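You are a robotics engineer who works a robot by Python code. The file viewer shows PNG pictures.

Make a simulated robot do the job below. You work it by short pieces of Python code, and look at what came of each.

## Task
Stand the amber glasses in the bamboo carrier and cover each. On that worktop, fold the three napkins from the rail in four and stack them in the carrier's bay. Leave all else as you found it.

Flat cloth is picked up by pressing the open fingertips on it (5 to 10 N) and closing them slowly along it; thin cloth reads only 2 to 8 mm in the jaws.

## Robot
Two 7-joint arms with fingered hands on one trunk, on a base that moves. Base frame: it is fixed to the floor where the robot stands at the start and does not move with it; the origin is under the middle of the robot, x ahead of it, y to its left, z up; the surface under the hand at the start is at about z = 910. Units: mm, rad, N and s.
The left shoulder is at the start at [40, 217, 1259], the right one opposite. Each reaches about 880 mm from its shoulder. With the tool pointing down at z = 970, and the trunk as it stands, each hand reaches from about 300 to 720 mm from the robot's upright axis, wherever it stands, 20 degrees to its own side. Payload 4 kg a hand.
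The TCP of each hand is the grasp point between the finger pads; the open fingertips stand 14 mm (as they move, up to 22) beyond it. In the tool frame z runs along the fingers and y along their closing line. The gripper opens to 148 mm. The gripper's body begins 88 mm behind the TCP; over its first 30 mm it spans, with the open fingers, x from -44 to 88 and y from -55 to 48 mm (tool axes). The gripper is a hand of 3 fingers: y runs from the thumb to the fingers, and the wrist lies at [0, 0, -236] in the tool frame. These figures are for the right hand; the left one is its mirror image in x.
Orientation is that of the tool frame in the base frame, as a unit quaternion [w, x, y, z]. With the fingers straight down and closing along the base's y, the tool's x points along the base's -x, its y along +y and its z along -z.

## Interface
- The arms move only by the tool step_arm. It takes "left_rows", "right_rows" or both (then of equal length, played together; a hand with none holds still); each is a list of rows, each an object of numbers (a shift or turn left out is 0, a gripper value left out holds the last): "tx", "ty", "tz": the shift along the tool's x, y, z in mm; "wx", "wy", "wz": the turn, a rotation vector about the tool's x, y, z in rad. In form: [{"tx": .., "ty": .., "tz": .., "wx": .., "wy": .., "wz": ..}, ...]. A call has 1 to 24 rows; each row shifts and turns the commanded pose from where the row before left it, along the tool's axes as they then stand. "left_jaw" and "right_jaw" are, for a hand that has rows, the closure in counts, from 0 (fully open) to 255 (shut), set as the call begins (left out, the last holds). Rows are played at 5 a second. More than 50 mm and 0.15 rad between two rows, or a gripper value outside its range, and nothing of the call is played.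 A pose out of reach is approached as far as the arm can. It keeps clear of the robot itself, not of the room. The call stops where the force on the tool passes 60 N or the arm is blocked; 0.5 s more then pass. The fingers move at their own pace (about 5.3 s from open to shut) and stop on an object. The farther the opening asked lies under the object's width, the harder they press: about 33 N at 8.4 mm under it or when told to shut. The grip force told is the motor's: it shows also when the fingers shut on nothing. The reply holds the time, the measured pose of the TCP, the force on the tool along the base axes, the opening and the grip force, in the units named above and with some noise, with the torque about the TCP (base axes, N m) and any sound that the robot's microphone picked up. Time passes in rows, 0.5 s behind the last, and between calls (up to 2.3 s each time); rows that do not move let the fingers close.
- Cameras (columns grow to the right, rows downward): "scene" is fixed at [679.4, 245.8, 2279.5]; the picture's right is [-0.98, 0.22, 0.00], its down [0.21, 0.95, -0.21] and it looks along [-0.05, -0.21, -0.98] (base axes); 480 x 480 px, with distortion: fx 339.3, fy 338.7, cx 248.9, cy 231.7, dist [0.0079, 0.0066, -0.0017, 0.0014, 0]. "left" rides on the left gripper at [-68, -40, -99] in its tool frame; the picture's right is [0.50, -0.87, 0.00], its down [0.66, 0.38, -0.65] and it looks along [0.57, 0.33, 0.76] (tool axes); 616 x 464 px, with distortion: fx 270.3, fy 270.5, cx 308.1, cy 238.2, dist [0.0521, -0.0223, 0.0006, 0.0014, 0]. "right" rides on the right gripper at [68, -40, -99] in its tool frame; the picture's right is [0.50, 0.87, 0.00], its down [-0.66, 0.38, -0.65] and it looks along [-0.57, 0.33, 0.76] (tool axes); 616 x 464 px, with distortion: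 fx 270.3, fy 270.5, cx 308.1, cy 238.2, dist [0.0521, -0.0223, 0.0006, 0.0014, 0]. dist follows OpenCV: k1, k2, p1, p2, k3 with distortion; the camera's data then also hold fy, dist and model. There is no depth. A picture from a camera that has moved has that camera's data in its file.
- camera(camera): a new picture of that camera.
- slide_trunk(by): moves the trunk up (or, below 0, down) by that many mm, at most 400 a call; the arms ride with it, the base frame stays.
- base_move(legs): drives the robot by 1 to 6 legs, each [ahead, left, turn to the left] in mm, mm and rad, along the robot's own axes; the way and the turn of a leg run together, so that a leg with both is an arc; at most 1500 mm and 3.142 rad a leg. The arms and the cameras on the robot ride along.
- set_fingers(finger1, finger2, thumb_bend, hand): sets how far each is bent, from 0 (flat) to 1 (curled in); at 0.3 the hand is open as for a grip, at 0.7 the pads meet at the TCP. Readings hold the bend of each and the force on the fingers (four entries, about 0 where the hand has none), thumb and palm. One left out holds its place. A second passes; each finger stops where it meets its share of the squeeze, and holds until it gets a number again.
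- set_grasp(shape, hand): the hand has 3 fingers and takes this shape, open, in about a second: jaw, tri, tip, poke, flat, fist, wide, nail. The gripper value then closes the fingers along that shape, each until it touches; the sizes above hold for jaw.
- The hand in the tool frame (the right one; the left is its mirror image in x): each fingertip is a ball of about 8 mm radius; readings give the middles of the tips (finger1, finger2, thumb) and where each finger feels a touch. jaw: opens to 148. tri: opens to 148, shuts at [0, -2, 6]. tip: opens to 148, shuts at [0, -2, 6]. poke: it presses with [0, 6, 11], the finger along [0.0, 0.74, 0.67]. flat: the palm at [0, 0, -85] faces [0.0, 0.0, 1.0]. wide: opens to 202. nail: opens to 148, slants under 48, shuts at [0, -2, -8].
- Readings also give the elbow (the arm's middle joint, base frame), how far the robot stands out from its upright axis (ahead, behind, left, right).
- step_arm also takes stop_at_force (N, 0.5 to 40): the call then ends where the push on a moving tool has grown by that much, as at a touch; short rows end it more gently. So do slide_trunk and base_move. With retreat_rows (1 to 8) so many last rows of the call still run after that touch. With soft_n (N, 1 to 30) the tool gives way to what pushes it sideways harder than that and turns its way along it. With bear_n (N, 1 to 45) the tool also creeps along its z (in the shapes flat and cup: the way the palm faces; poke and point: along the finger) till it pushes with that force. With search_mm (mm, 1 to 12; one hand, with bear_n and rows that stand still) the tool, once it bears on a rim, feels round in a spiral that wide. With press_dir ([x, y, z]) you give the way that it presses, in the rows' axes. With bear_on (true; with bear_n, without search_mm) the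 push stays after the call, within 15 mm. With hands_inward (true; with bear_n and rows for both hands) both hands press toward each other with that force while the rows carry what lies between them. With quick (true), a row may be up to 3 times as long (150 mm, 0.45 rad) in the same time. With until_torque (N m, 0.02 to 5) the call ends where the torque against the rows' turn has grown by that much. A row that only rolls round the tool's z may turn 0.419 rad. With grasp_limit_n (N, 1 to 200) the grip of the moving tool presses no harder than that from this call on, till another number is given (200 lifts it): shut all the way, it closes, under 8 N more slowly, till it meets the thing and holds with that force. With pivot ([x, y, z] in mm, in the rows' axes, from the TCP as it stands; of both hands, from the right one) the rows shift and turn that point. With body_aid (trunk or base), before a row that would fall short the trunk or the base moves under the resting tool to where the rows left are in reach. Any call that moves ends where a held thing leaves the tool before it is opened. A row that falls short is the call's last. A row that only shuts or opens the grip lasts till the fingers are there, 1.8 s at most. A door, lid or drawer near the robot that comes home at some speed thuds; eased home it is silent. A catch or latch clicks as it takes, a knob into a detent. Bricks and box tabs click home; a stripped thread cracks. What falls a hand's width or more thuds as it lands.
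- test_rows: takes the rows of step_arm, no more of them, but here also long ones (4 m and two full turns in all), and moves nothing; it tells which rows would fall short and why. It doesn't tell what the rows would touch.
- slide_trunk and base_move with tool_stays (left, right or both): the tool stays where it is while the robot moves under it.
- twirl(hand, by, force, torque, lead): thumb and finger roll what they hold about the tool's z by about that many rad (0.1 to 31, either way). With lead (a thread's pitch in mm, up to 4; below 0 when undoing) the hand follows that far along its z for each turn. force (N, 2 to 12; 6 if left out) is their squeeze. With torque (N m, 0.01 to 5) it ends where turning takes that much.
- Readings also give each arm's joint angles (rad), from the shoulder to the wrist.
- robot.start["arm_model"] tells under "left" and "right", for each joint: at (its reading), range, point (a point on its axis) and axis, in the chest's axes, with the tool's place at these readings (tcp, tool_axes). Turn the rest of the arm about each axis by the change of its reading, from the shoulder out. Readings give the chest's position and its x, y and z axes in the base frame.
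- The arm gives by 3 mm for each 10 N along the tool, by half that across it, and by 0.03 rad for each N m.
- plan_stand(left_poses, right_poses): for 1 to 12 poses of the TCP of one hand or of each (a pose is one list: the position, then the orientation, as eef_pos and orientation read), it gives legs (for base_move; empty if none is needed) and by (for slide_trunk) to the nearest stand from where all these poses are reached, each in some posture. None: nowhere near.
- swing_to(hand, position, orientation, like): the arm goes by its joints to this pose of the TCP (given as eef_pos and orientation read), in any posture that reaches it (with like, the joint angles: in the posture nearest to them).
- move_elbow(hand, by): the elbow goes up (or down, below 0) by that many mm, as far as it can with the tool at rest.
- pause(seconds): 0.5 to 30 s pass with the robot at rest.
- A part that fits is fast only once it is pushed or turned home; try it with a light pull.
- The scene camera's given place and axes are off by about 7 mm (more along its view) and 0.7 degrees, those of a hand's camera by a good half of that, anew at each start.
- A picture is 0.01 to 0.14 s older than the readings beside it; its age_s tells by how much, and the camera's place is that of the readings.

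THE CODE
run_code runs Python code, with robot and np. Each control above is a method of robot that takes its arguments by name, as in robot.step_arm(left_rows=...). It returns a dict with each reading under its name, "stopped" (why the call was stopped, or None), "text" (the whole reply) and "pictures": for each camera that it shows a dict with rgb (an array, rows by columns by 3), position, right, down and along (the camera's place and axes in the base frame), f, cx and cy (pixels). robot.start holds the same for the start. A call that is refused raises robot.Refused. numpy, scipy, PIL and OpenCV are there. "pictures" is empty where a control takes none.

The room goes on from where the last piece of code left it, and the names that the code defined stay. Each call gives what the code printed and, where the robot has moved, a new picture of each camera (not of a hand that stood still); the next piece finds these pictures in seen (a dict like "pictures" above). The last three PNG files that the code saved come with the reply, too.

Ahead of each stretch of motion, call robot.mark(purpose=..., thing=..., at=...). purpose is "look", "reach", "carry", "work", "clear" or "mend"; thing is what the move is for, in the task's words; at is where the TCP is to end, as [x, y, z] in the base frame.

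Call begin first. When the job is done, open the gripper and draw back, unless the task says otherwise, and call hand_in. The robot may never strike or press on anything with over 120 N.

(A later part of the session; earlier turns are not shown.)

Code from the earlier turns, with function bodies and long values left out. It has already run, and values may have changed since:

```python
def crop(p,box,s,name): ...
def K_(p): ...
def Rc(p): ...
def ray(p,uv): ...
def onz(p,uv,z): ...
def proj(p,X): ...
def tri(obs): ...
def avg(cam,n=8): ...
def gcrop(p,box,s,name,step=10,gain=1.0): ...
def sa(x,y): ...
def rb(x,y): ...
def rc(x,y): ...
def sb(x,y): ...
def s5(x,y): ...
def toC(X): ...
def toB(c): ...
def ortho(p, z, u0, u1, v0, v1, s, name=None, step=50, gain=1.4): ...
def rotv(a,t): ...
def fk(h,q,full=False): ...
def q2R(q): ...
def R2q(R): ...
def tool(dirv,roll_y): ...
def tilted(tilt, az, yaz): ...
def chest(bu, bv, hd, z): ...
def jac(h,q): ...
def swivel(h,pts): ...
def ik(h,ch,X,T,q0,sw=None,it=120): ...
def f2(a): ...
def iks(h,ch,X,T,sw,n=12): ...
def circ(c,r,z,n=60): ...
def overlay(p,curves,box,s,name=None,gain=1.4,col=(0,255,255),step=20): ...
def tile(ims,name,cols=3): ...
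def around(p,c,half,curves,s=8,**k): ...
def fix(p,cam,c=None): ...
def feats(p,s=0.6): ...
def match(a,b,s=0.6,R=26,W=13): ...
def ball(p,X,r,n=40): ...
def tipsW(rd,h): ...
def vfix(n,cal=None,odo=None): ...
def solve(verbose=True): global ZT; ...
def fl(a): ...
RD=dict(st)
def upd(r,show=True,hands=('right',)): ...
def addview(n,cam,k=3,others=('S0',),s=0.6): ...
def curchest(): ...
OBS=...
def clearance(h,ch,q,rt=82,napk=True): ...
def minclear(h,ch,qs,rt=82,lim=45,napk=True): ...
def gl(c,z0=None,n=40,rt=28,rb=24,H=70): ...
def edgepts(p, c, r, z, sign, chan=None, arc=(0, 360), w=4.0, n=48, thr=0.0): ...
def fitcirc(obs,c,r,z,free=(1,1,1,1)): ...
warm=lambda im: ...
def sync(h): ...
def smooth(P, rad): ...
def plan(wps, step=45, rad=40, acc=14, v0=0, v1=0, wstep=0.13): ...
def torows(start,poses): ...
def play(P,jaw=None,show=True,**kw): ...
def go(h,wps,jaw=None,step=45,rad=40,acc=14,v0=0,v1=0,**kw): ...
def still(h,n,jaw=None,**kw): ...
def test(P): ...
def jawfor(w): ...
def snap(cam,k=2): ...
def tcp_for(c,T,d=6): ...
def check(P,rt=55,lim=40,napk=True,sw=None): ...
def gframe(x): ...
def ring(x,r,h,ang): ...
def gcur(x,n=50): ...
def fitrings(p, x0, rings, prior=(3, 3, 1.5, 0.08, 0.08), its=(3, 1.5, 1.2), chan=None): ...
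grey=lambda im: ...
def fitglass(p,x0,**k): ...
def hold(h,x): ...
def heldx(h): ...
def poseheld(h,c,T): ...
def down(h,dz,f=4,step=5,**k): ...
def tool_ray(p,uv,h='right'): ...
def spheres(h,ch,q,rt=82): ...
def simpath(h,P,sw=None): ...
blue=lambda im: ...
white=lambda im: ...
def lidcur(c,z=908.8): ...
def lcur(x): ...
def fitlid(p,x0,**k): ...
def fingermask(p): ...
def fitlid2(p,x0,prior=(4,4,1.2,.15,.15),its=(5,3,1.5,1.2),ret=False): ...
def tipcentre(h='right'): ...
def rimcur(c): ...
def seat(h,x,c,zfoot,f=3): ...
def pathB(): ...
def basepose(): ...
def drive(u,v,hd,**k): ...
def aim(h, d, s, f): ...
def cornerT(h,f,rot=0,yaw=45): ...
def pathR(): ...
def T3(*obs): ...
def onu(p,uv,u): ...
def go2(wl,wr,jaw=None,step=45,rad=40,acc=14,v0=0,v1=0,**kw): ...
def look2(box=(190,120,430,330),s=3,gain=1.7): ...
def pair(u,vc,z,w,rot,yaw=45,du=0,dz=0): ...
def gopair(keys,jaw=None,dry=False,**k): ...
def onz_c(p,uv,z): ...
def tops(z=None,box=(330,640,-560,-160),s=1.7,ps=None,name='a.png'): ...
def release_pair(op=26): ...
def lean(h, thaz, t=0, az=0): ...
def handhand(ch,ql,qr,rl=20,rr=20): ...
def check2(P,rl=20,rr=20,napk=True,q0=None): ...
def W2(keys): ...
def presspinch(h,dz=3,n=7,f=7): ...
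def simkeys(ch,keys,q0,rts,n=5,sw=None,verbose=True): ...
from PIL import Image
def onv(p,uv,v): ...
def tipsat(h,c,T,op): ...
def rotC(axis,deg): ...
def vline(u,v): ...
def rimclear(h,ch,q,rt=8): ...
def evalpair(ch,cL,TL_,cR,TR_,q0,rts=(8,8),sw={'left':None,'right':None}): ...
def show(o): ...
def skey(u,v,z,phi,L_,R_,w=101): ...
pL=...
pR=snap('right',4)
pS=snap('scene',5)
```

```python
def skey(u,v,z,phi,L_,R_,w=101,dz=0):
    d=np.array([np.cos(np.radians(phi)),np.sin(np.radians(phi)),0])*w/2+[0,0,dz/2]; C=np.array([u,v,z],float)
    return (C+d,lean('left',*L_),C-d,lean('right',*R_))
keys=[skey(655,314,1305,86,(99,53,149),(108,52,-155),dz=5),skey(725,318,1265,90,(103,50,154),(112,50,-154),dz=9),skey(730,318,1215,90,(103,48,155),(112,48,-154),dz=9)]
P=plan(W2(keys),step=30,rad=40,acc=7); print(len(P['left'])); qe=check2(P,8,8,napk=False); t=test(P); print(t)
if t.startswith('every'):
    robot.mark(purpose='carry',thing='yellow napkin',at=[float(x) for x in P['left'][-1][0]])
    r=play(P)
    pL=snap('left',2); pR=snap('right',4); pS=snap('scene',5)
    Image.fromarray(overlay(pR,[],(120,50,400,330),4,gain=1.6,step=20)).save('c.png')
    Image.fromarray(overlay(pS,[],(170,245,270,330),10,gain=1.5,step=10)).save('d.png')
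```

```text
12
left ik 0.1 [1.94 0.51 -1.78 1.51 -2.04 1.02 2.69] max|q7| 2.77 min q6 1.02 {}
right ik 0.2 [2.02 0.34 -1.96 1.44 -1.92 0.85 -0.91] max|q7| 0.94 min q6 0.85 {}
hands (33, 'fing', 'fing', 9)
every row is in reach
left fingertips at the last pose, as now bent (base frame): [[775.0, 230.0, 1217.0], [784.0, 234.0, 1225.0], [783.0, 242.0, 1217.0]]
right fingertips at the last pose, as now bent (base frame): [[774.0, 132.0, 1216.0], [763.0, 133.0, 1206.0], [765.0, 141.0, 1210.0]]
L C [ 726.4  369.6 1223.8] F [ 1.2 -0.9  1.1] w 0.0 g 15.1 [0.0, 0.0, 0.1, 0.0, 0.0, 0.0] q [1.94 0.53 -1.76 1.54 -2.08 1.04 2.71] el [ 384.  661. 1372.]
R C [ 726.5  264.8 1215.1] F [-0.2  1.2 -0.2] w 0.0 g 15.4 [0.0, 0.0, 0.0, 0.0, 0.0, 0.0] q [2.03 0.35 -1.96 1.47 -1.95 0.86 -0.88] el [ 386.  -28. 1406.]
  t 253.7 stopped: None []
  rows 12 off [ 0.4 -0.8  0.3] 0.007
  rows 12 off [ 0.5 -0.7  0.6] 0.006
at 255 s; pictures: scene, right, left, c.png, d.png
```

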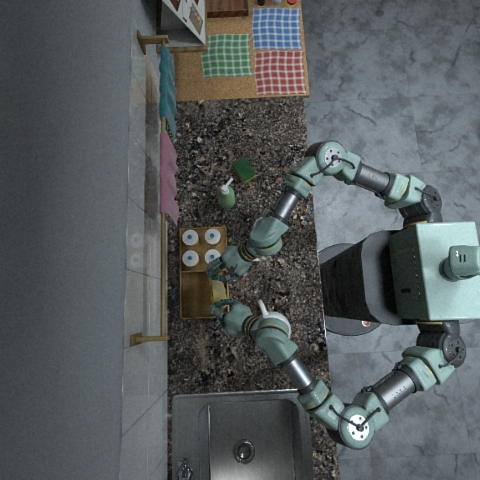

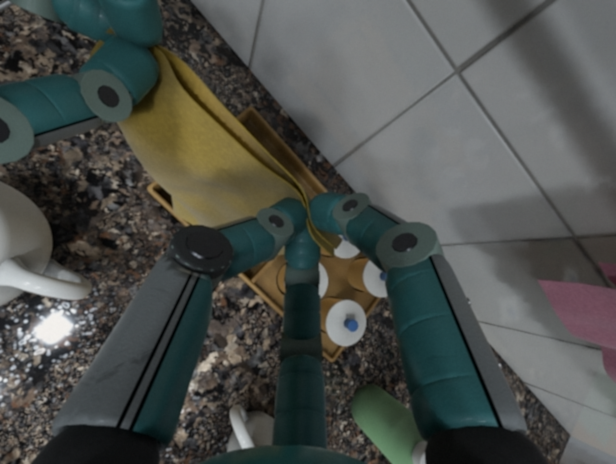

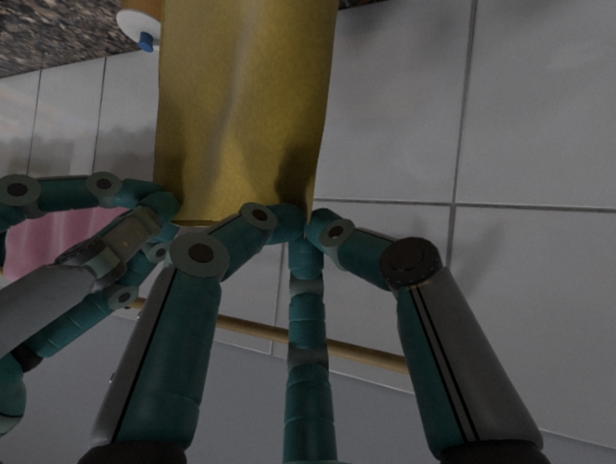

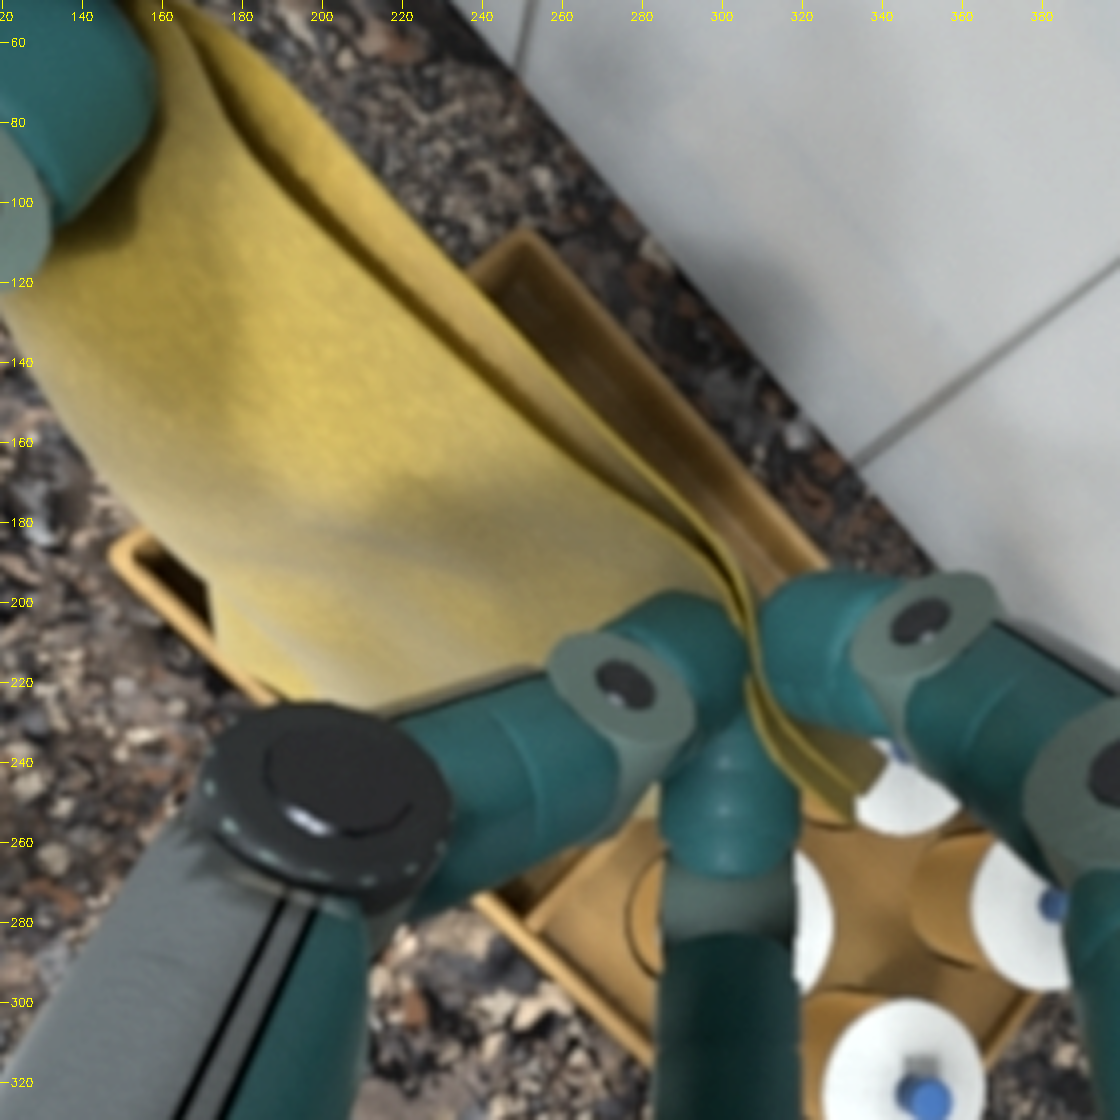

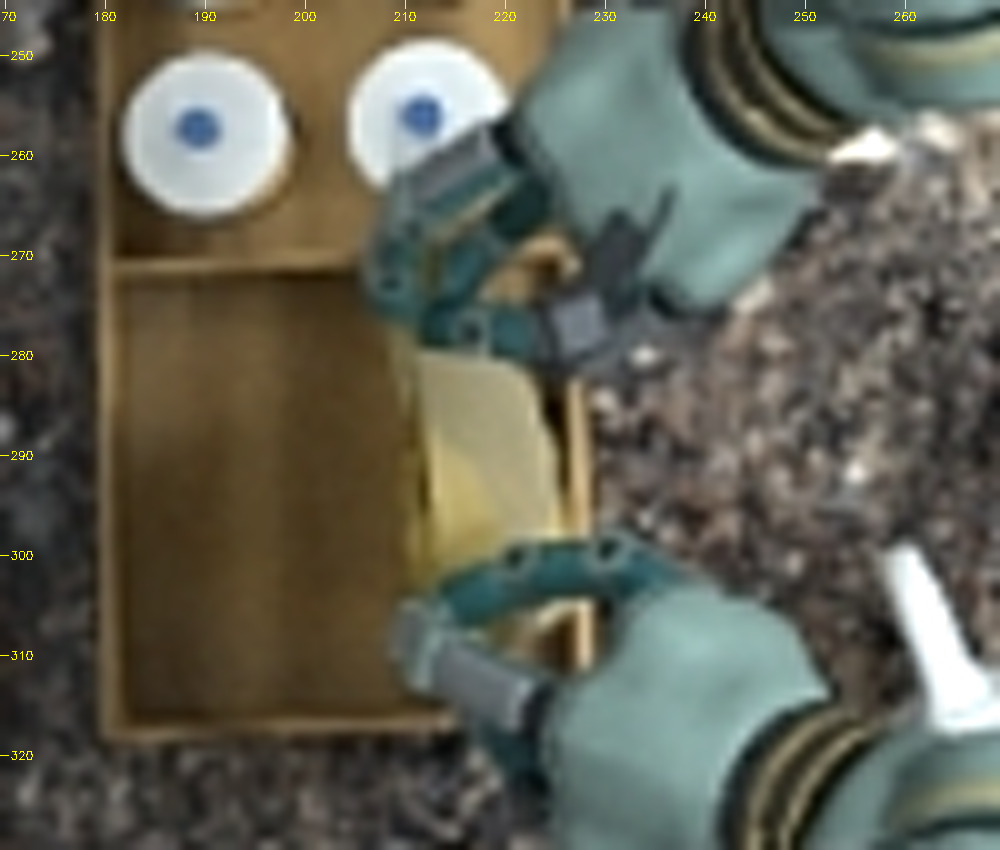

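```python
print('rim',[toC(onz(pR,uv,937)) for uv in [(147,189),(251,106),(252,282)]])
print('rim S',[toC(onz(pS,uv,937)) for uv in [(227,311),(226,283),(181,272),(182,317)]])
for z in (950,960):
    print(z,'R',[toC(onz(pR,uv,z)) for uv in [(171,195),(174,210),(184,221),(283,250),(280,256)]])
    print(z,'S',[toC(onz(pS,uv,z)) for uv in [(225.6,297),(224.5,288),(222,281),(224,305),(222.5,307.5)]])
print([onu(pL,uv,728) for uv in [(165,0),(159,100),(154,180),(338,0),(326,110),(315,195)]])
print(toC(tipsW(RD,'left')),toC(tipsW(RD,'right')))
```

```text
rim [array([699.5, 400.6, 937. ]), array([887.8, 402.3, 937. ]), array([704.8, 218.4, 937. ])]
rim S [array([706.5, 383.3, 937. ]), array([706.9, 275.4, 937. ]), array([884. , 224.2, 937. ]), array([880.7, 398.1, 937. ])]
950 R [array([713.8, 374. , 950. ]), array([702.9, 357.8, 950. ]), array([701.4, 339.9, 950. ]), array([766.9, 220.1, 950. ]), array([757.6, 217.2, 950. ])]
950 S [array([709.4, 330. , 950. ]), array([712.6, 295.3, 950. ]), array([721.5, 267.8, 950. ]), array([716.5, 360. , 950. ]), array([722.5, 369.2, 950. ])]
960 R [array([713.2, 371.6, 960. ]), array([702.5, 355.9, 960. ]), array([701.1, 338.4, 960. ]), array([764.9, 221.8, 960. ]), array([755.8, 218.9, 960. ])]
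960 S [array([708.7, 330.2, 960. ]), array([711.9, 295.8, 960. ]), array([720.8, 268.5, 960. ]), array([715.8, 360.1, 960. ]), array([721.8, 369.1, 960. ])]
[array([ 728. ,  259. , 1083.6]), array([ 728. ,  263.3, 1146.5]), array([ 728. ,  266.5, 1195.9]), array([ 728. ,  371.9, 1106.7]), array([ 728. ,  371.9, 1159.6]), array([ 728. ,  370.9, 1200.9])]
[[ 723.1  359.9 1217.6]
 [ 732.9  364.9 1225.3]
 [ 730.7  371.8 1217.2]] [[ 740.   262.7 1216.7]
 [ 729.3  262.2 1205.6]
 [ 729.3  271.1 1210.8]]
at 255 s; pictures: none, as the robot has not moved
```

```python
keys=[skey(746,324,1200,90,(103,48,155),(112,48,-154),dz=9),skey(750,324,1166,90,(103,48,155),(112,48,-154),dz=9),skey(797,324,1115,90,(103,47,155),(110,48,-155),dz=9),skey(846,324,1060,90,(103,47,155),(108,48,-156),dz=9)]
P=plan(W2(keys),step=18,rad=14,acc=5); print(len(P['left'])); qe=check2(P,8,8,napk=False); t=test(P); print(t)
if t.startswith('every'):
    robot.mark(purpose='work',thing='yellow napkin',at=[float(x) for x in P['left'][-1][0]])
    r=play(P)
    pL=snap('left',2); pR=snap('right',3); pS=snap('scene',4)
    tops(z=918,box=(680,910,195,425),s=3)
```

```text
15
left ik 0.2 [1.57 0.26 -1.70 0.82 -1.83 0.77 2.24] max|q7| 2.69 min q6 0.77 {}
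right ik 0.2 [1.59 0.07 -1.87 0.68 -1.71 0.67 -1.36] max|q7| 1.36 min q6 0.67 {}
hands (31, 'fing', 'fing', 10)
every row is in reach
left fingertips at the last pose, as now bent (base frame): [[890.0, 217.0, 1063.0], [900.0, 221.0, 1070.0], [898.0, 228.0, 1063.0]]
right fingertips at the last pose, as now bent (base frame): [[889.0, 117.0, 1061.0], [878.0, 119.0, 1051.0], [881.0, 127.0, 1056.0]]
L C [ 843.   376.7 1068.7] F [ 0.9 -1.3  1.5] w 0.0 g 14.9 [0.0, 0.1, 0.0, 0.1, 0.0, 0.0] q [1.57 0.29 -1.70 0.86 -1.86 0.77 2.27] el [ 431.  577. 1257.]
R C [ 843.9  271.6 1059.6] F [ 0.1  1.  -0.3] w 0.0 g 14.4 [0.0, 0.0, 0.0, 0.1, 0.0, 0.0] q [1.60 0.08 -1.87 0.71 -1.73 0.67 -1.34] el [ 433.   69. 1261.]
  t 257.9 stopped: None []
  rows 15 off [1.  0.4 0.1] 0.005
  rows 15 off [ 1.9 -0.1  0.1] 0.005
at 258 s; pictures: scene, right, left, a.png
```

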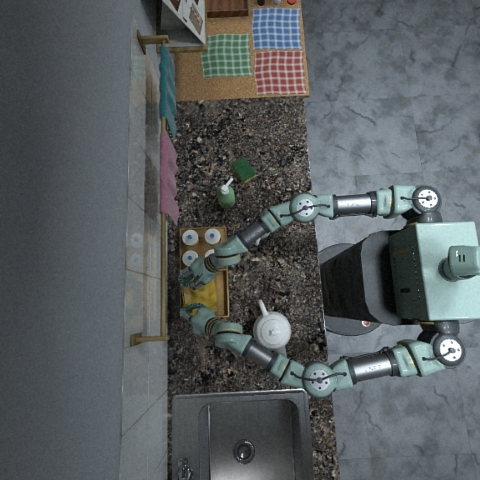

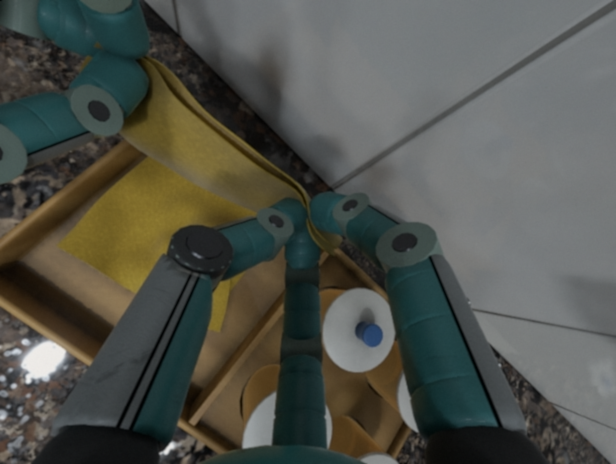

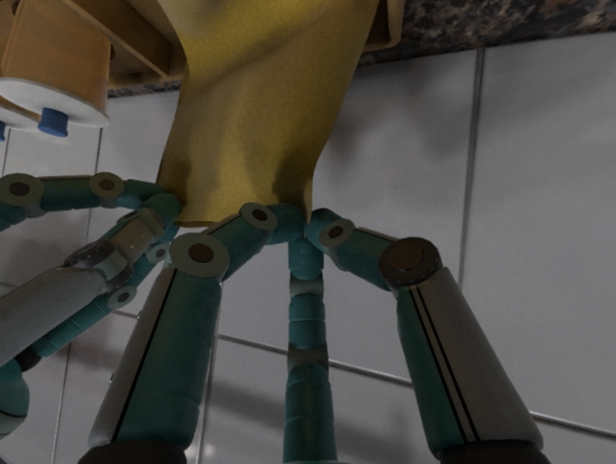

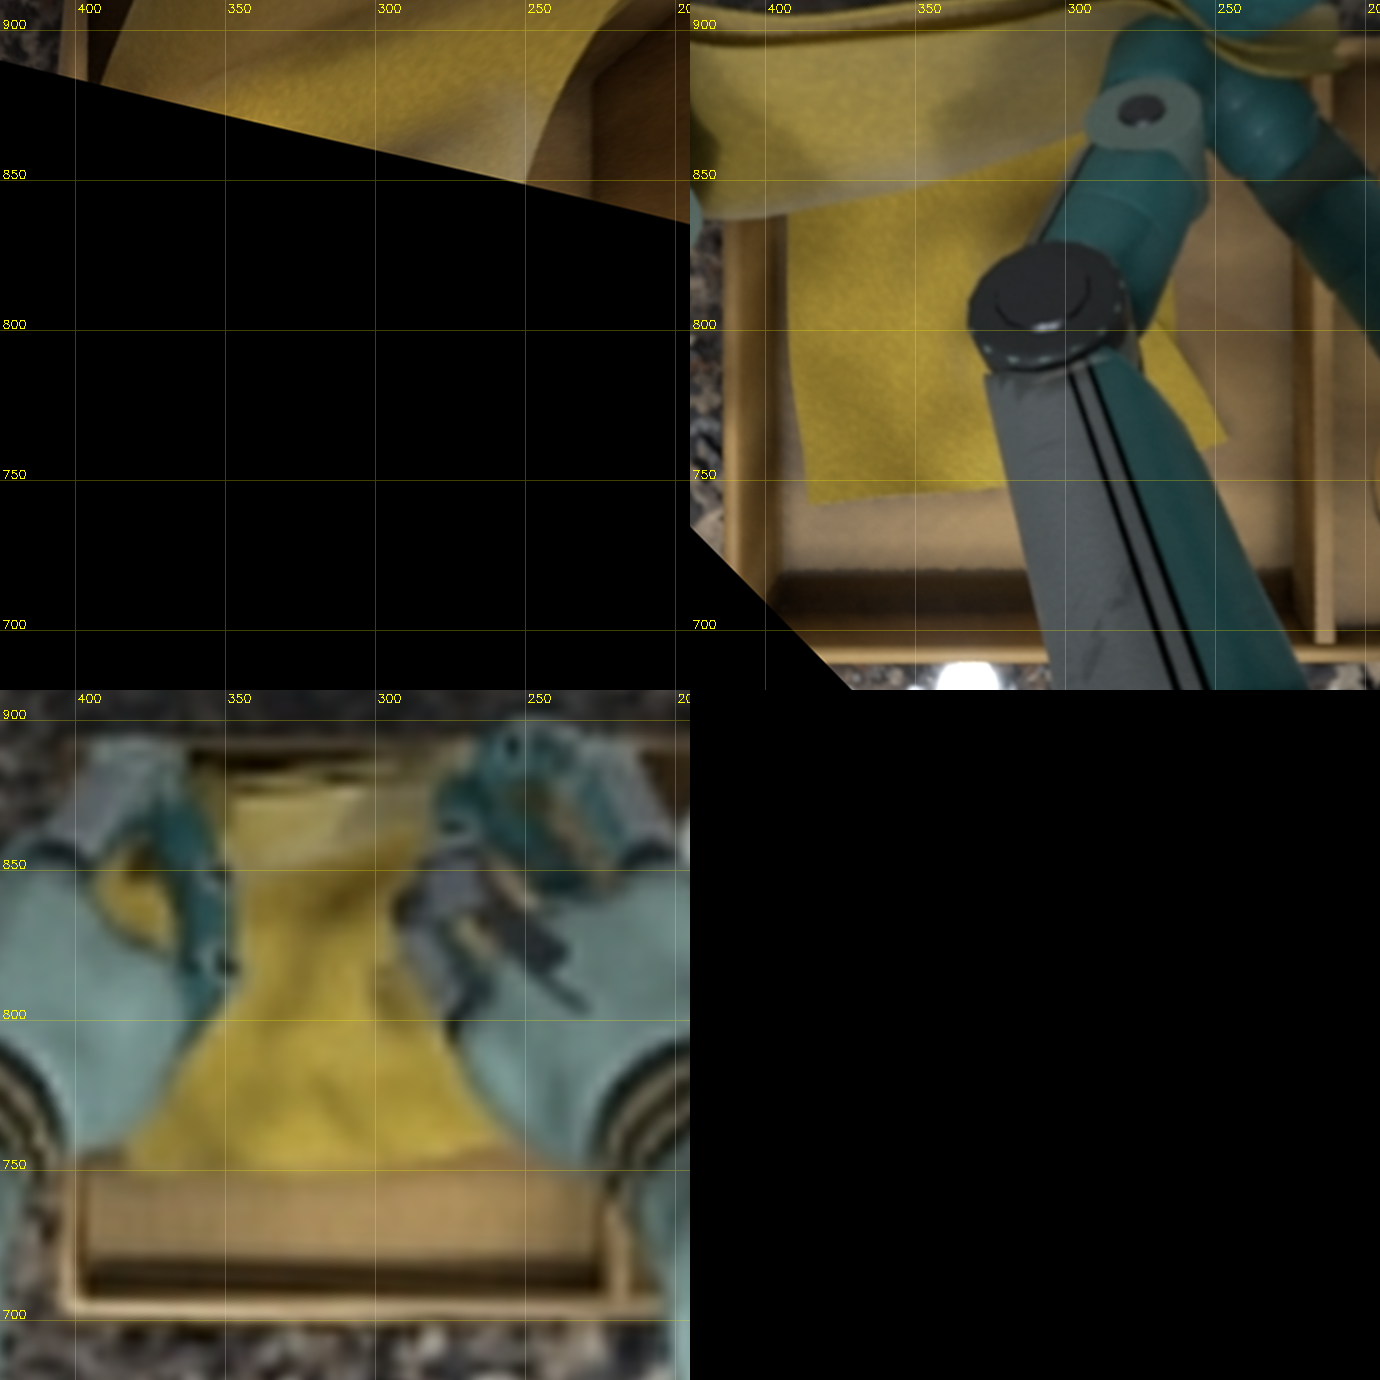

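```python
keys=[skey(815,324,1030,90,(104,43,155),(108,44,-156),dz=8),skey(778,323,995,92,(105,37,155),(109,38,-156),dz=5),skey(760,322.5,950,95,(107,32,156),(112,34,-154),dz=0)]
P=plan(W2(keys),step=20,rad=25,acc=5); print(len(P['left'])); qe=check2(P,8,8,napk=False); t=test(P); print(t)
print([rimclear(h,curchest(),qe[h]) for h in qe])
if t.startswith('every'):
    robot.mark(purpose='work',thing='yellow napkin',at=[float(x) for x in P['left'][-1][0]])
    r=play(P,stop_at_force=None) if False else None
```

```text
12
left ik 0.2 [1.52 0.33 -1.85 1.12 -2.01 0.91 2.58] max|q7| 2.58 min q6 0.78 {'teapot': (30, 'cam', 10)}
right ik 0.2 [1.56 0.13 -2.01 0.96 -1.81 0.76 -1.20] max|q7| 1.33 min q6 0.67 {'w4': (13, 'fing', 5)}
hands (26, 'fing', 'fing', 7)
every row is in reach
left fingertips at the last pose, as now bent (base frame): [[801.0, 230.0, 949.0], [812.0, 234.0, 954.0], [808.0, 242.0, 949.0]]
right fingertips at the last pose, as now bent (base frame): [[810.0, 131.0, 954.0], [797.0, 131.0, 946.0], [800.0, 140.0, 950.0]]
[(11, 'fing'), (19, 'fing')]
at 258 s; pictures: scene
```

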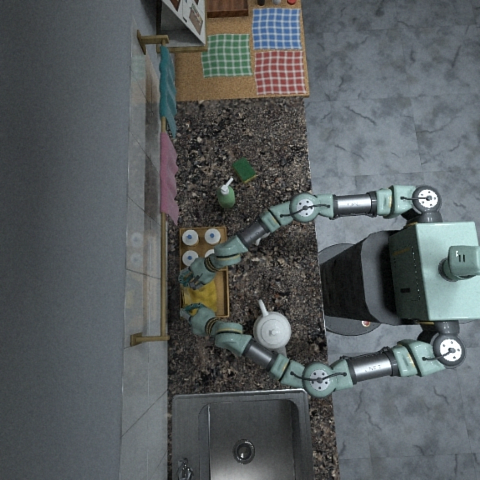

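```python
r=play(P)
pL=snap('left',3); pR=snap('right',3); pS=snap('scene',4)
tops(z=918,box=(680,910,195,425),s=3)
Image.fromarray(overlay(pL,[],(70,30,400,280),4,gain=1.7,step=20)).save('c.png')
```

```text
L C [753.  374.3 955.2] F [ 1.5 -2.9  1.1] w 0.0 g 14.9 [0.0, 0.1, 0.0, 0.0, 0.1, 0.1] q [1.54 0.34 -1.87 1.15 -2.01 0.90 2.60] el [ 427.  597. 1238.]
R C [762.3 270.9 955.3] F [-0.2  2.3 -0.5] w 0.0 g 14.6 [0.0, 0.0, 0.0, 0.0, 0.0, 0.1] q [1.57 0.14 -2.01 0.99 -1.83 0.76 -1.17] el [ 431.   47. 1246.]
  t 261.1 stopped: None []
  rows 12 off [0.3 0.2 0.1] 0.004
  rows 12 off [0.9 0.2 0.3] 0.005
at 261 s; pictures: scene, right, left, a.png, c.png
```

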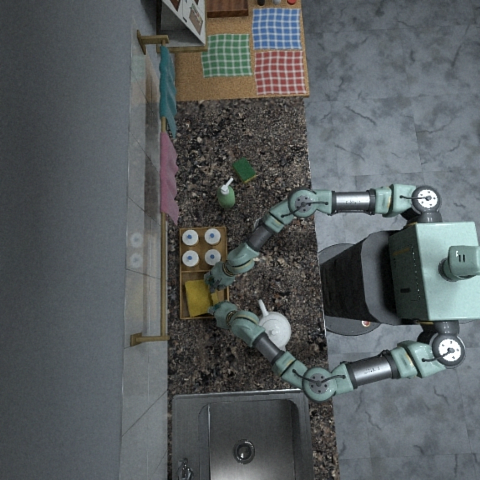

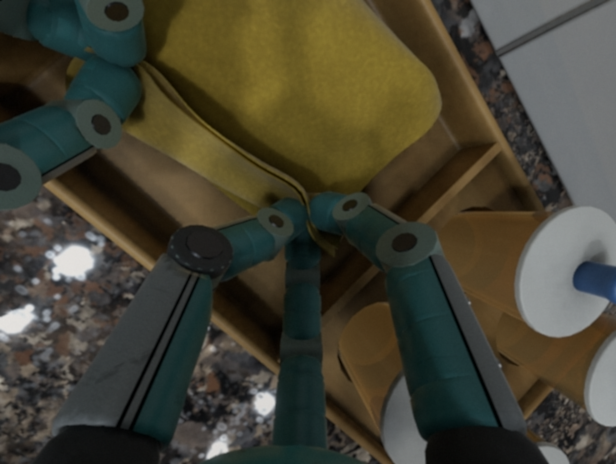

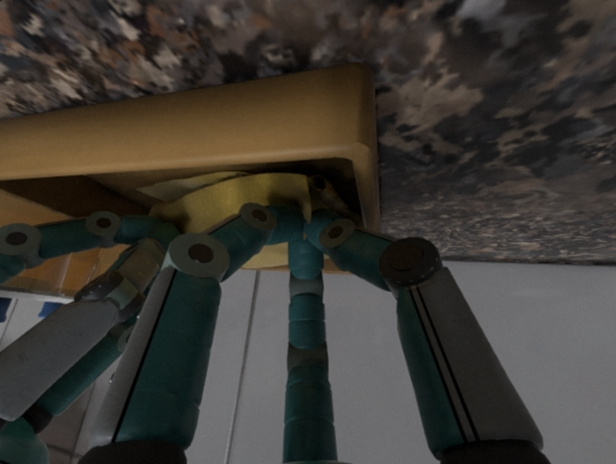

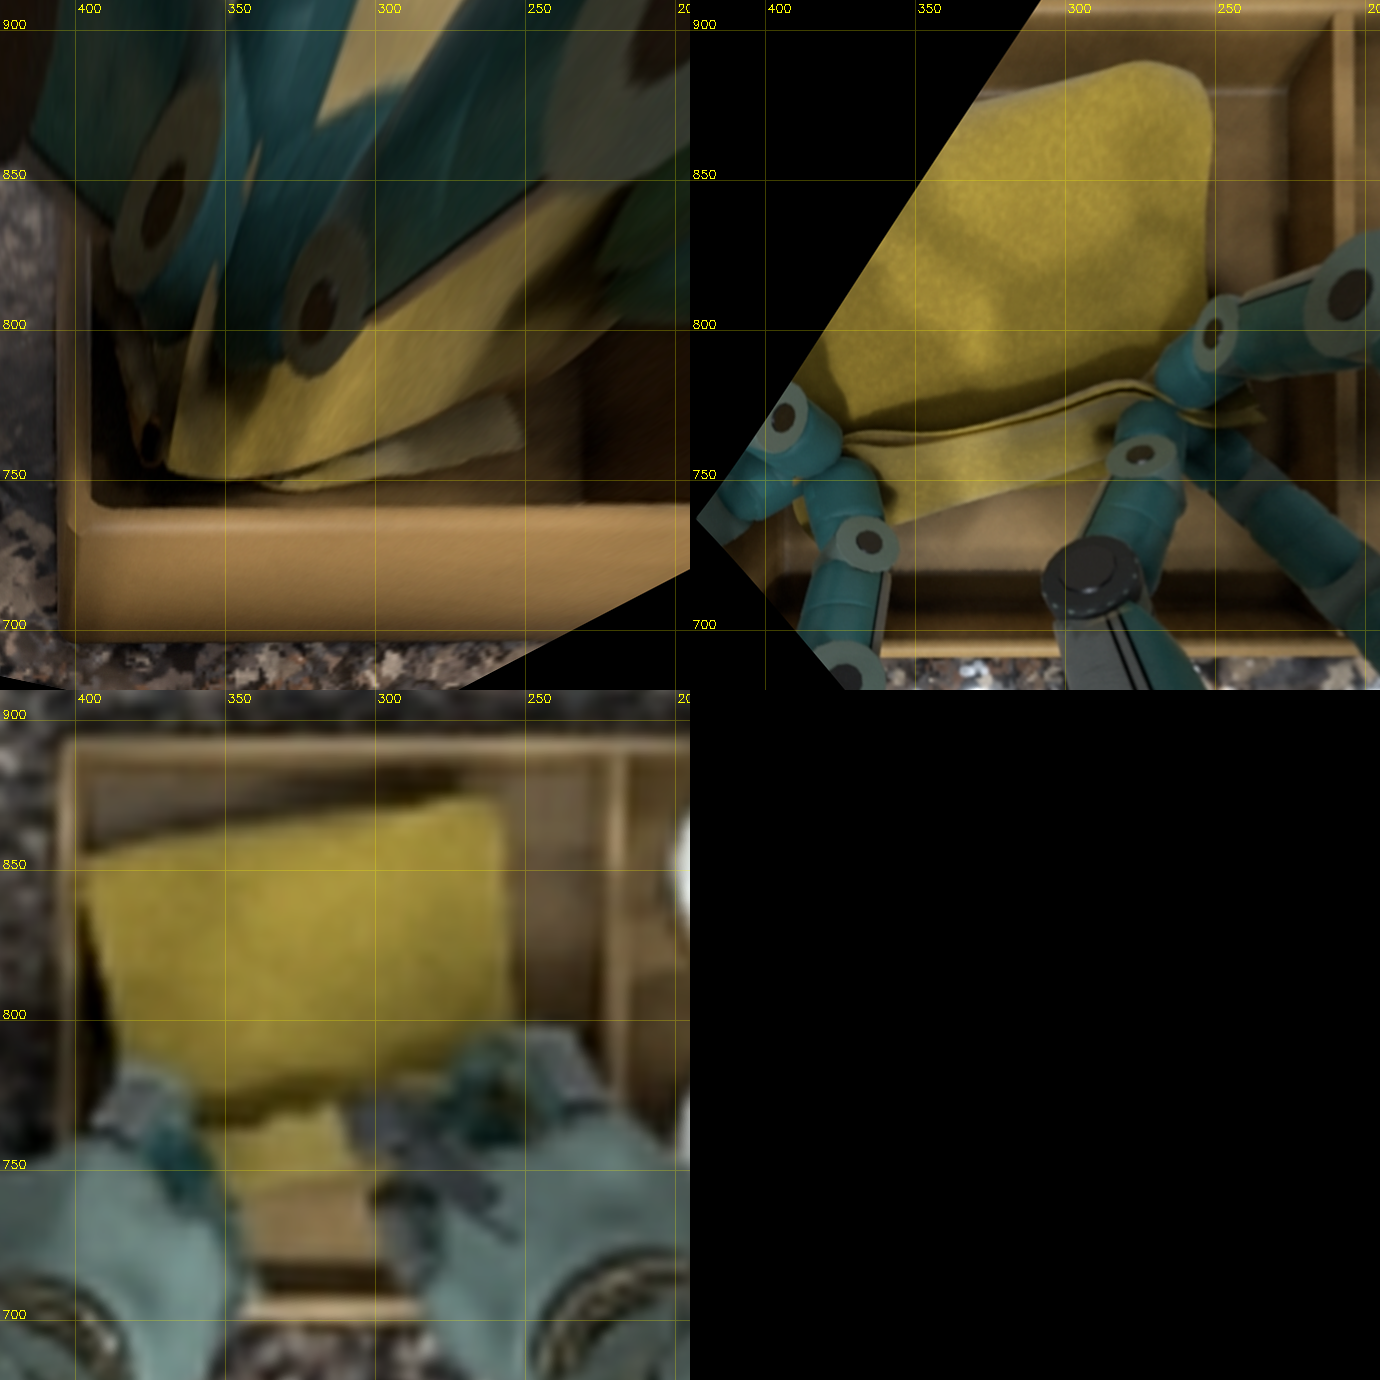

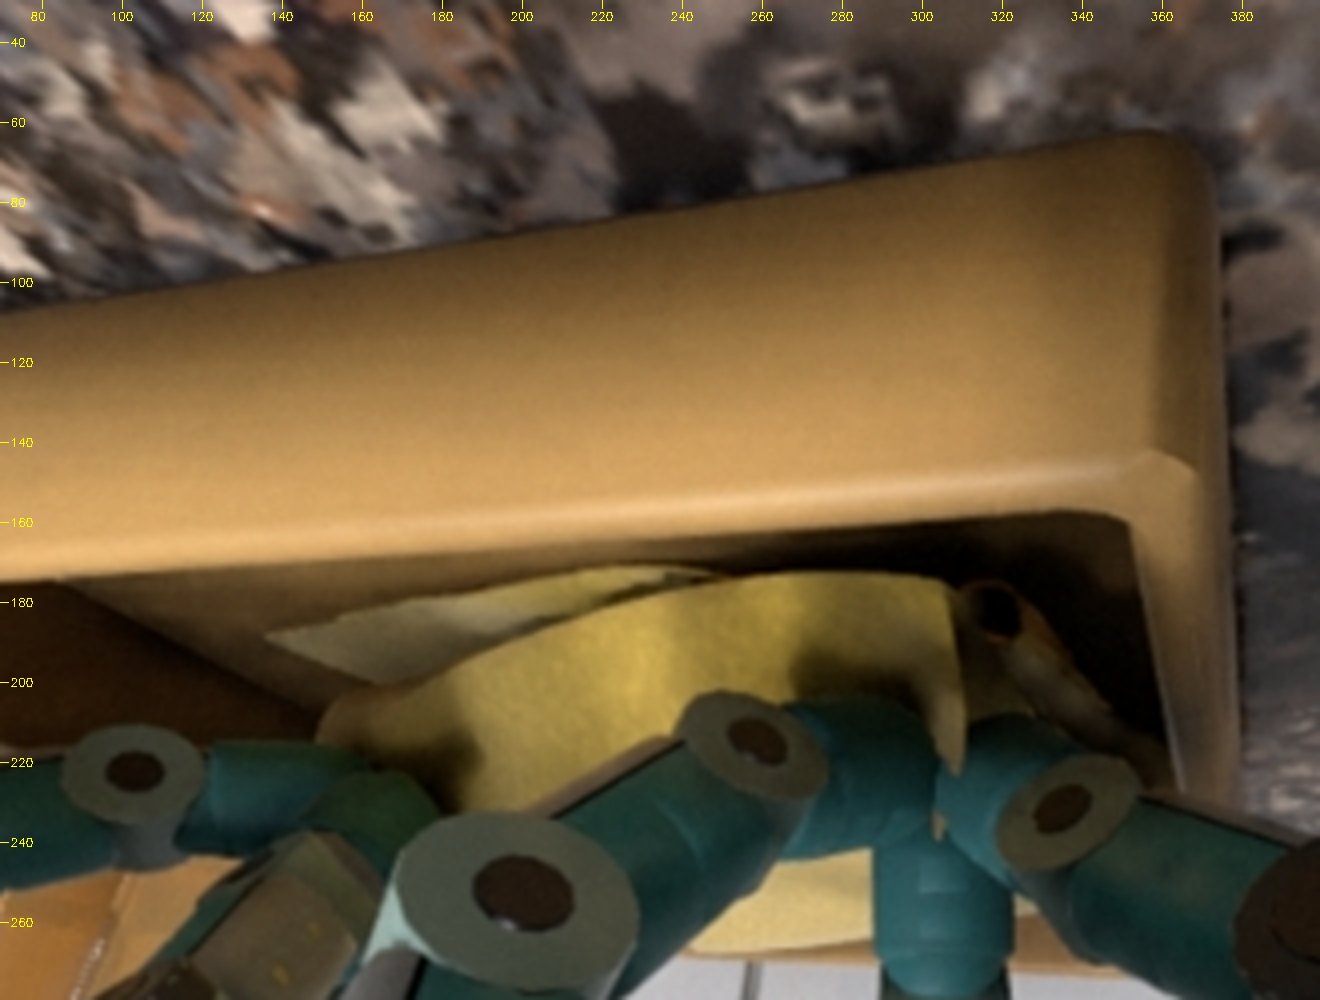

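```python
for z in (985,990,995,1000,1005,1010): print(z,proj(pR,toB([839.2,175.9,z])))
LA=(103,48,155); RA=(110,48,-156)
keys=[skey(783,322,1010,92,(105,38,155),(109,39,-156),dz=5),skey(775,319,1100,88,(104,45,155),(110,45,-156),dz=8),skey(738,315,1188,84,LA,RA,dz=9),
      skey(733,314,1157,84,LA,RA,dz=9),skey(778,314,1110,87,(103,49,156),(108,49,-158),dz=9),skey(848,314,1050,89,(102,51,157),(105,52,-160),dz=9)]
P=plan(W2(keys),step=24,rad=10,acc=6); print(len(P['left'])); qe=check2(P,8,8,napk=False); t=test(P); print(t)
print([ (toC(x[0]+6*x[1][:,2]).round()) for x in P['right']])
```

```text
985 [565.6 270.4]
990 [578.6 273.5]
995 [592.5 276.8]
1000 [607.4 280.4]
1005 [623.4 284.3]
1010 [640.5 288.4]
22
left ik 0.2 [1.56 0.27 -1.75 0.89 -1.96 0.65 2.44] max|q7| 2.79 min q6 0.65 {'teapot': (30, 'cam', 0)}
right ik 0.1 [1.60 0.11 -1.95 0.82 -1.96 0.56 -0.96] max|q7| 1.2 min q6 0.56 {'w3': (38, 'fing', 21), 'w4': (13, 'fing', 3)}
hands (26, 'fing', 'fing', 0)
every row is in reach
left fingertips at the last pose, as now bent (base frame): [[891.0, 206.0, 1052.0], [900.0, 210.0, 1060.0], [899.0, 218.0, 1053.0]]
right fingertips at the last pose, as now bent (base frame): [[888.0, 106.0, 1052.0], [877.0, 109.0, 1041.0], [880.0, 117.0, 1046.0]]
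[array([766., 272., 953.]), array([769., 272., 962.]), array([773., 272., 975.]), array([780., 272., 994.]), array([ 784.,  271., 1015.]), array([ 781.,  270., 1038.]), array([ 778.,  270., 1061.]), array([ 775.,  269., 1085.]), array([ 768.,  268., 1107.]), array([ 758.,  267., 1129.]), array([ 748.,  266., 1151.]), array([ 738.,  265., 1172.]), array([ 730.,  264., 1164.]), array([ 737.,  264., 1143.]), array([ 754.,  264., 1126.]), array([ 771.,  264., 1109.]), array([ 789.,  264., 1094.]), array([ 808.,  264., 1079.]), array([ 824.,  264., 1065.]), array([ 836.,  264., 1054.]), array([ 844.,  264., 1048.]), array([ 847.,  264., 1046.])]
at 261 s; pictures: scene
```

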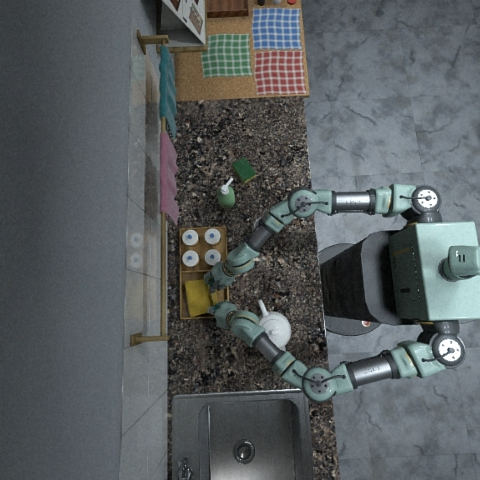

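```python
for k in ('w1','w2','w3','w4'):
    u_,v_,_,_=OBS[k]; OBS[k]=(u_,v_,32,991); OBS[k+'k']=(u_,v_,10,1006)
keys=[skey(783,322,1010,92,(105,38,155),(109,39,-156),dz=5),skey(775,319,1100,88,(104,45,155),(110,45,-156),dz=8),skey(738,315,1186,85,LA,RA,dz=9)]
P=plan(W2(keys),step=30,rad=30,acc=7)
robot.mark(purpose='mend',thing='yellow napkin',at=[float(x) for x in P['left'][-1][0]])
r=play(P)
pR=snap('right',3); pS=snap('scene',4)
tops(z=922,box=(680,910,195,425),s=3,ps=(pR,pS))
```

```text
L C [ 737.8  367.4 1194.6] F [ 1.1 -0.9  0.8] w 0.0 g 15.0 [0.0, 0.0, 0.0, 0.1, 0.0, 0.0] q [1.90 0.50 -1.80 1.50 -2.08 0.98 2.72] el [ 391.  654. 1360.]
R C [ 729.7  261.9 1186. ] F [-0.   0.7 -1.1] w 0.0 g 15.1 [0.1, 0.1, 0.0, 0.1, 0.0, 0.1] q [2.00 0.34 -1.99 1.49 -2.03 0.84 -0.77] el [ 391.  -26. 1394.]
  t 264.4 stopped: None []
  rows 13 off [-0.5  0.2  0.1] 0.005
  rows 13 off [ 0.2 -1.   0.5] 0.001
at 265 s; pictures: scene, right, left, a.png
```

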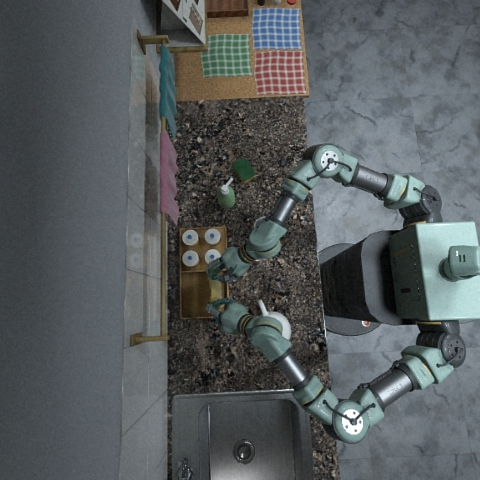

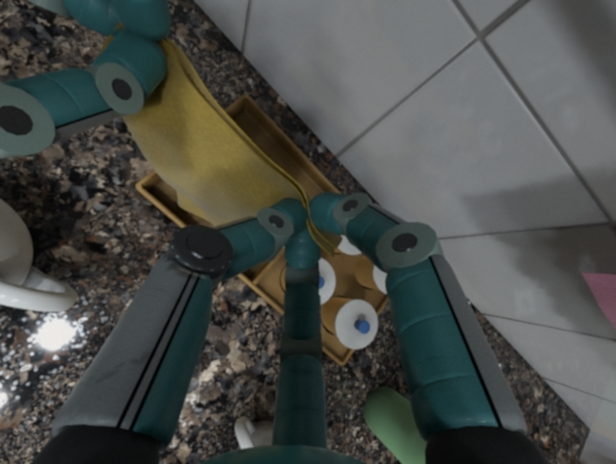

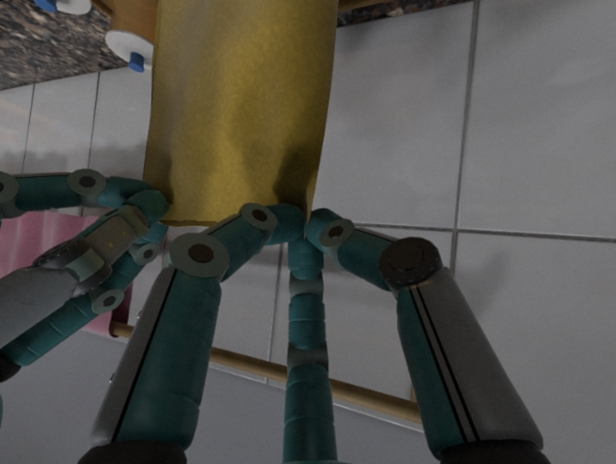

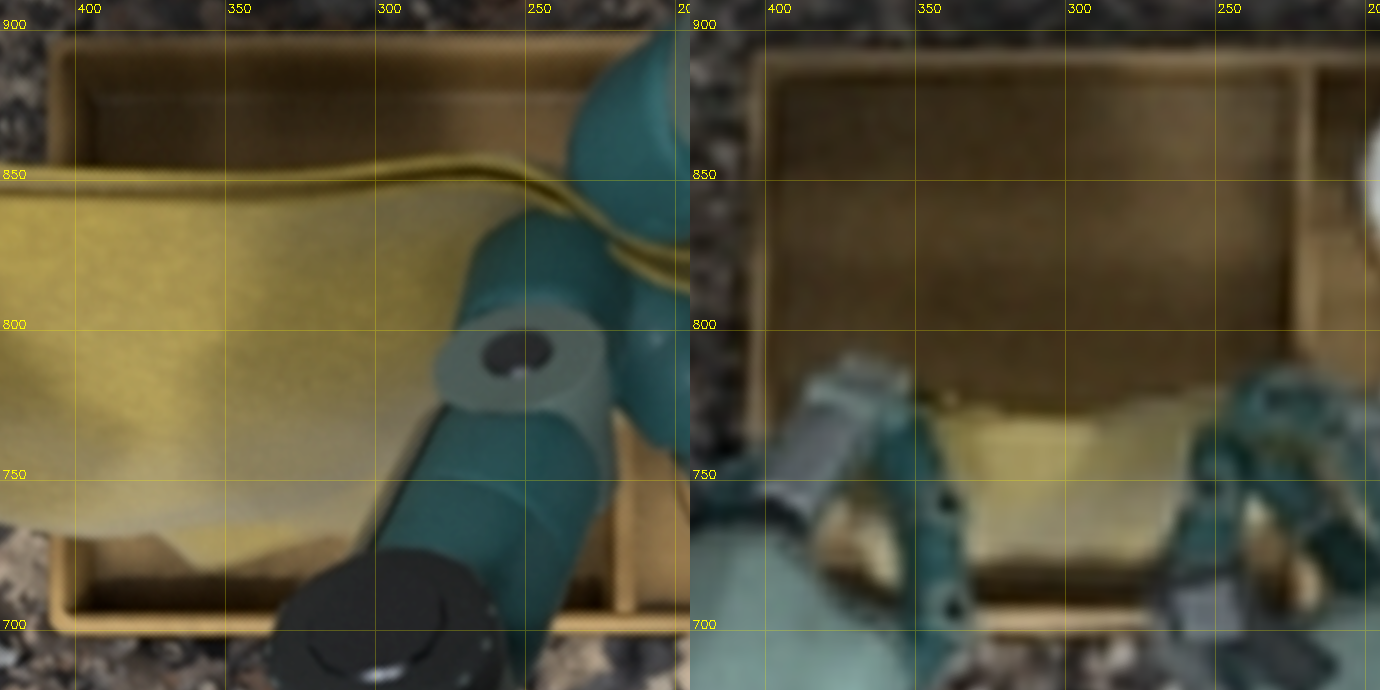

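```python
keys=[skey(731,315,1156,85,LA,RA,dz=9),skey(778,315,1108,87,(103,49,156),(108,49,-158),dz=9),skey(850,315,1049,89,(102,51,157),(105,52,-160),dz=9)]
P=plan(W2(keys),step=20,rad=12,acc=5); qe=check2(P,8,8,napk=False)
r=play(P)
pL=snap('left',2); pR=snap('right',3); pS=snap('scene',4)
tops(z=919,box=(680,910,195,425),s=3,ps=(pR,pS))
```

```text
left ik 0.1 [1.55 0.27 -1.76 0.87 -1.94 0.64 2.41] max|q7| 2.8 min q6 0.64 {}
right ik 0.1 [1.59 0.10 -1.96 0.79 -1.93 0.56 -0.99] max|q7| 0.99 min q6 0.56 {}
hands (29, 'fing', 'fing', 4)
L C [ 846.2  368.  1057.7] F [ 1.2 -1.3  1.9] w 0.0 g 15.4 [0.1, 0.0, 0.0, 0.0, 0.0, 0.1] q [1.56 0.29 -1.76 0.91 -1.97 0.65 2.45] el [ 431.  578. 1250.]
R C [ 845.3  262.6 1048.6] F [-0.   1.3 -0.8] w 0.0 g 14.5 [0.0, 0.0, 0.1, 0.0, 0.1, 0.1] q [1.60 0.12 -1.96 0.83 -1.98 0.56 -0.94] el [ 432.   55. 1260.]
  t 269.8 stopped: None []
  rows 14 off [-0.4  0.7  0.4] 0.005
  rows 14 off [ 0.7 -0.2  0.4] 0.004
at 270 s; pictures: scene, right, left, a.png
```

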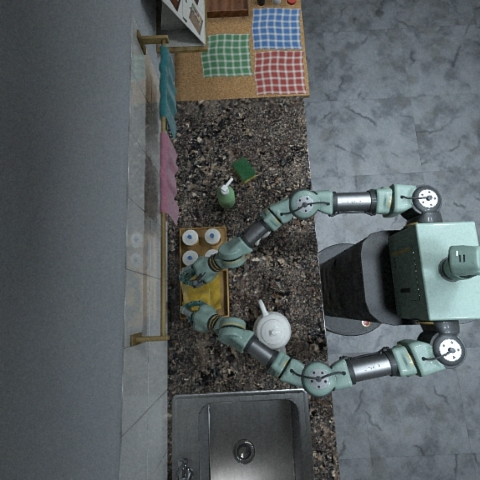

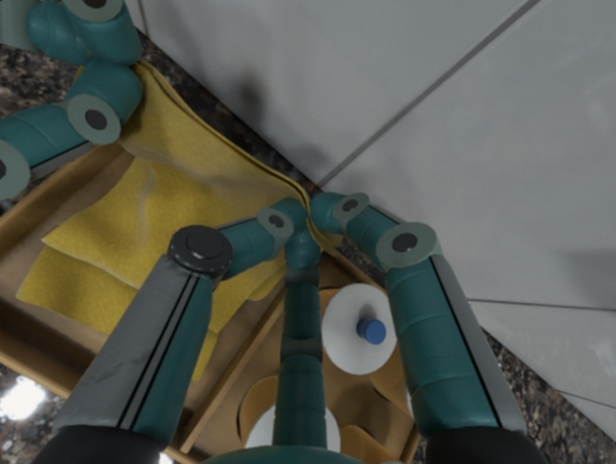

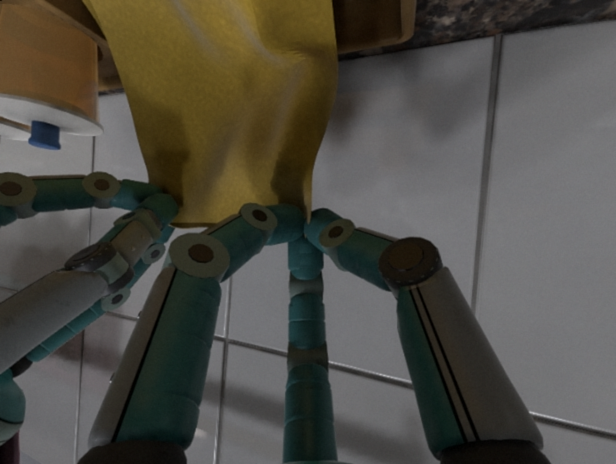

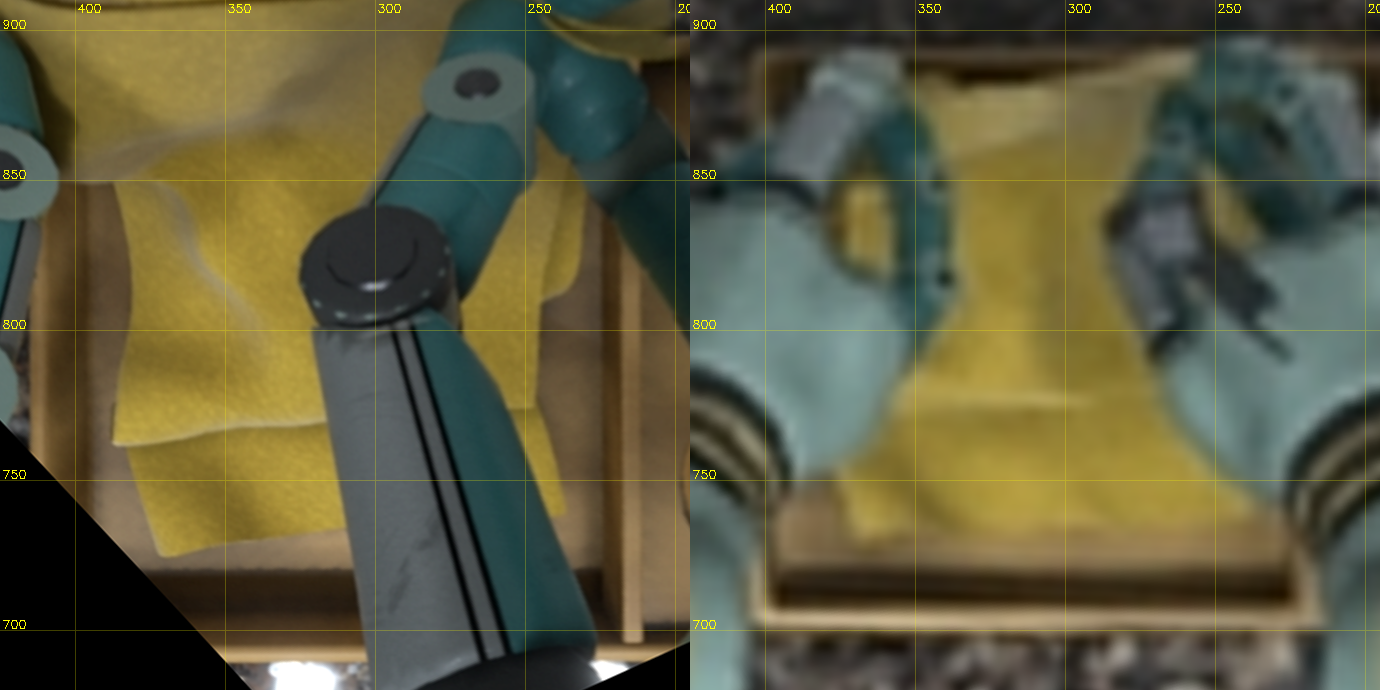

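```python
Image.fromarray(overlay(pR,[],(0,120,320,400),4,gain=1.9,step=20)).save('c.png')
Image.fromarray(overlay(pL,[],(60,0,400,240),3.5,gain=1.9,step=20)).save('d.png')
```

```text
at 270 s; pictures: c.png, d.png
```

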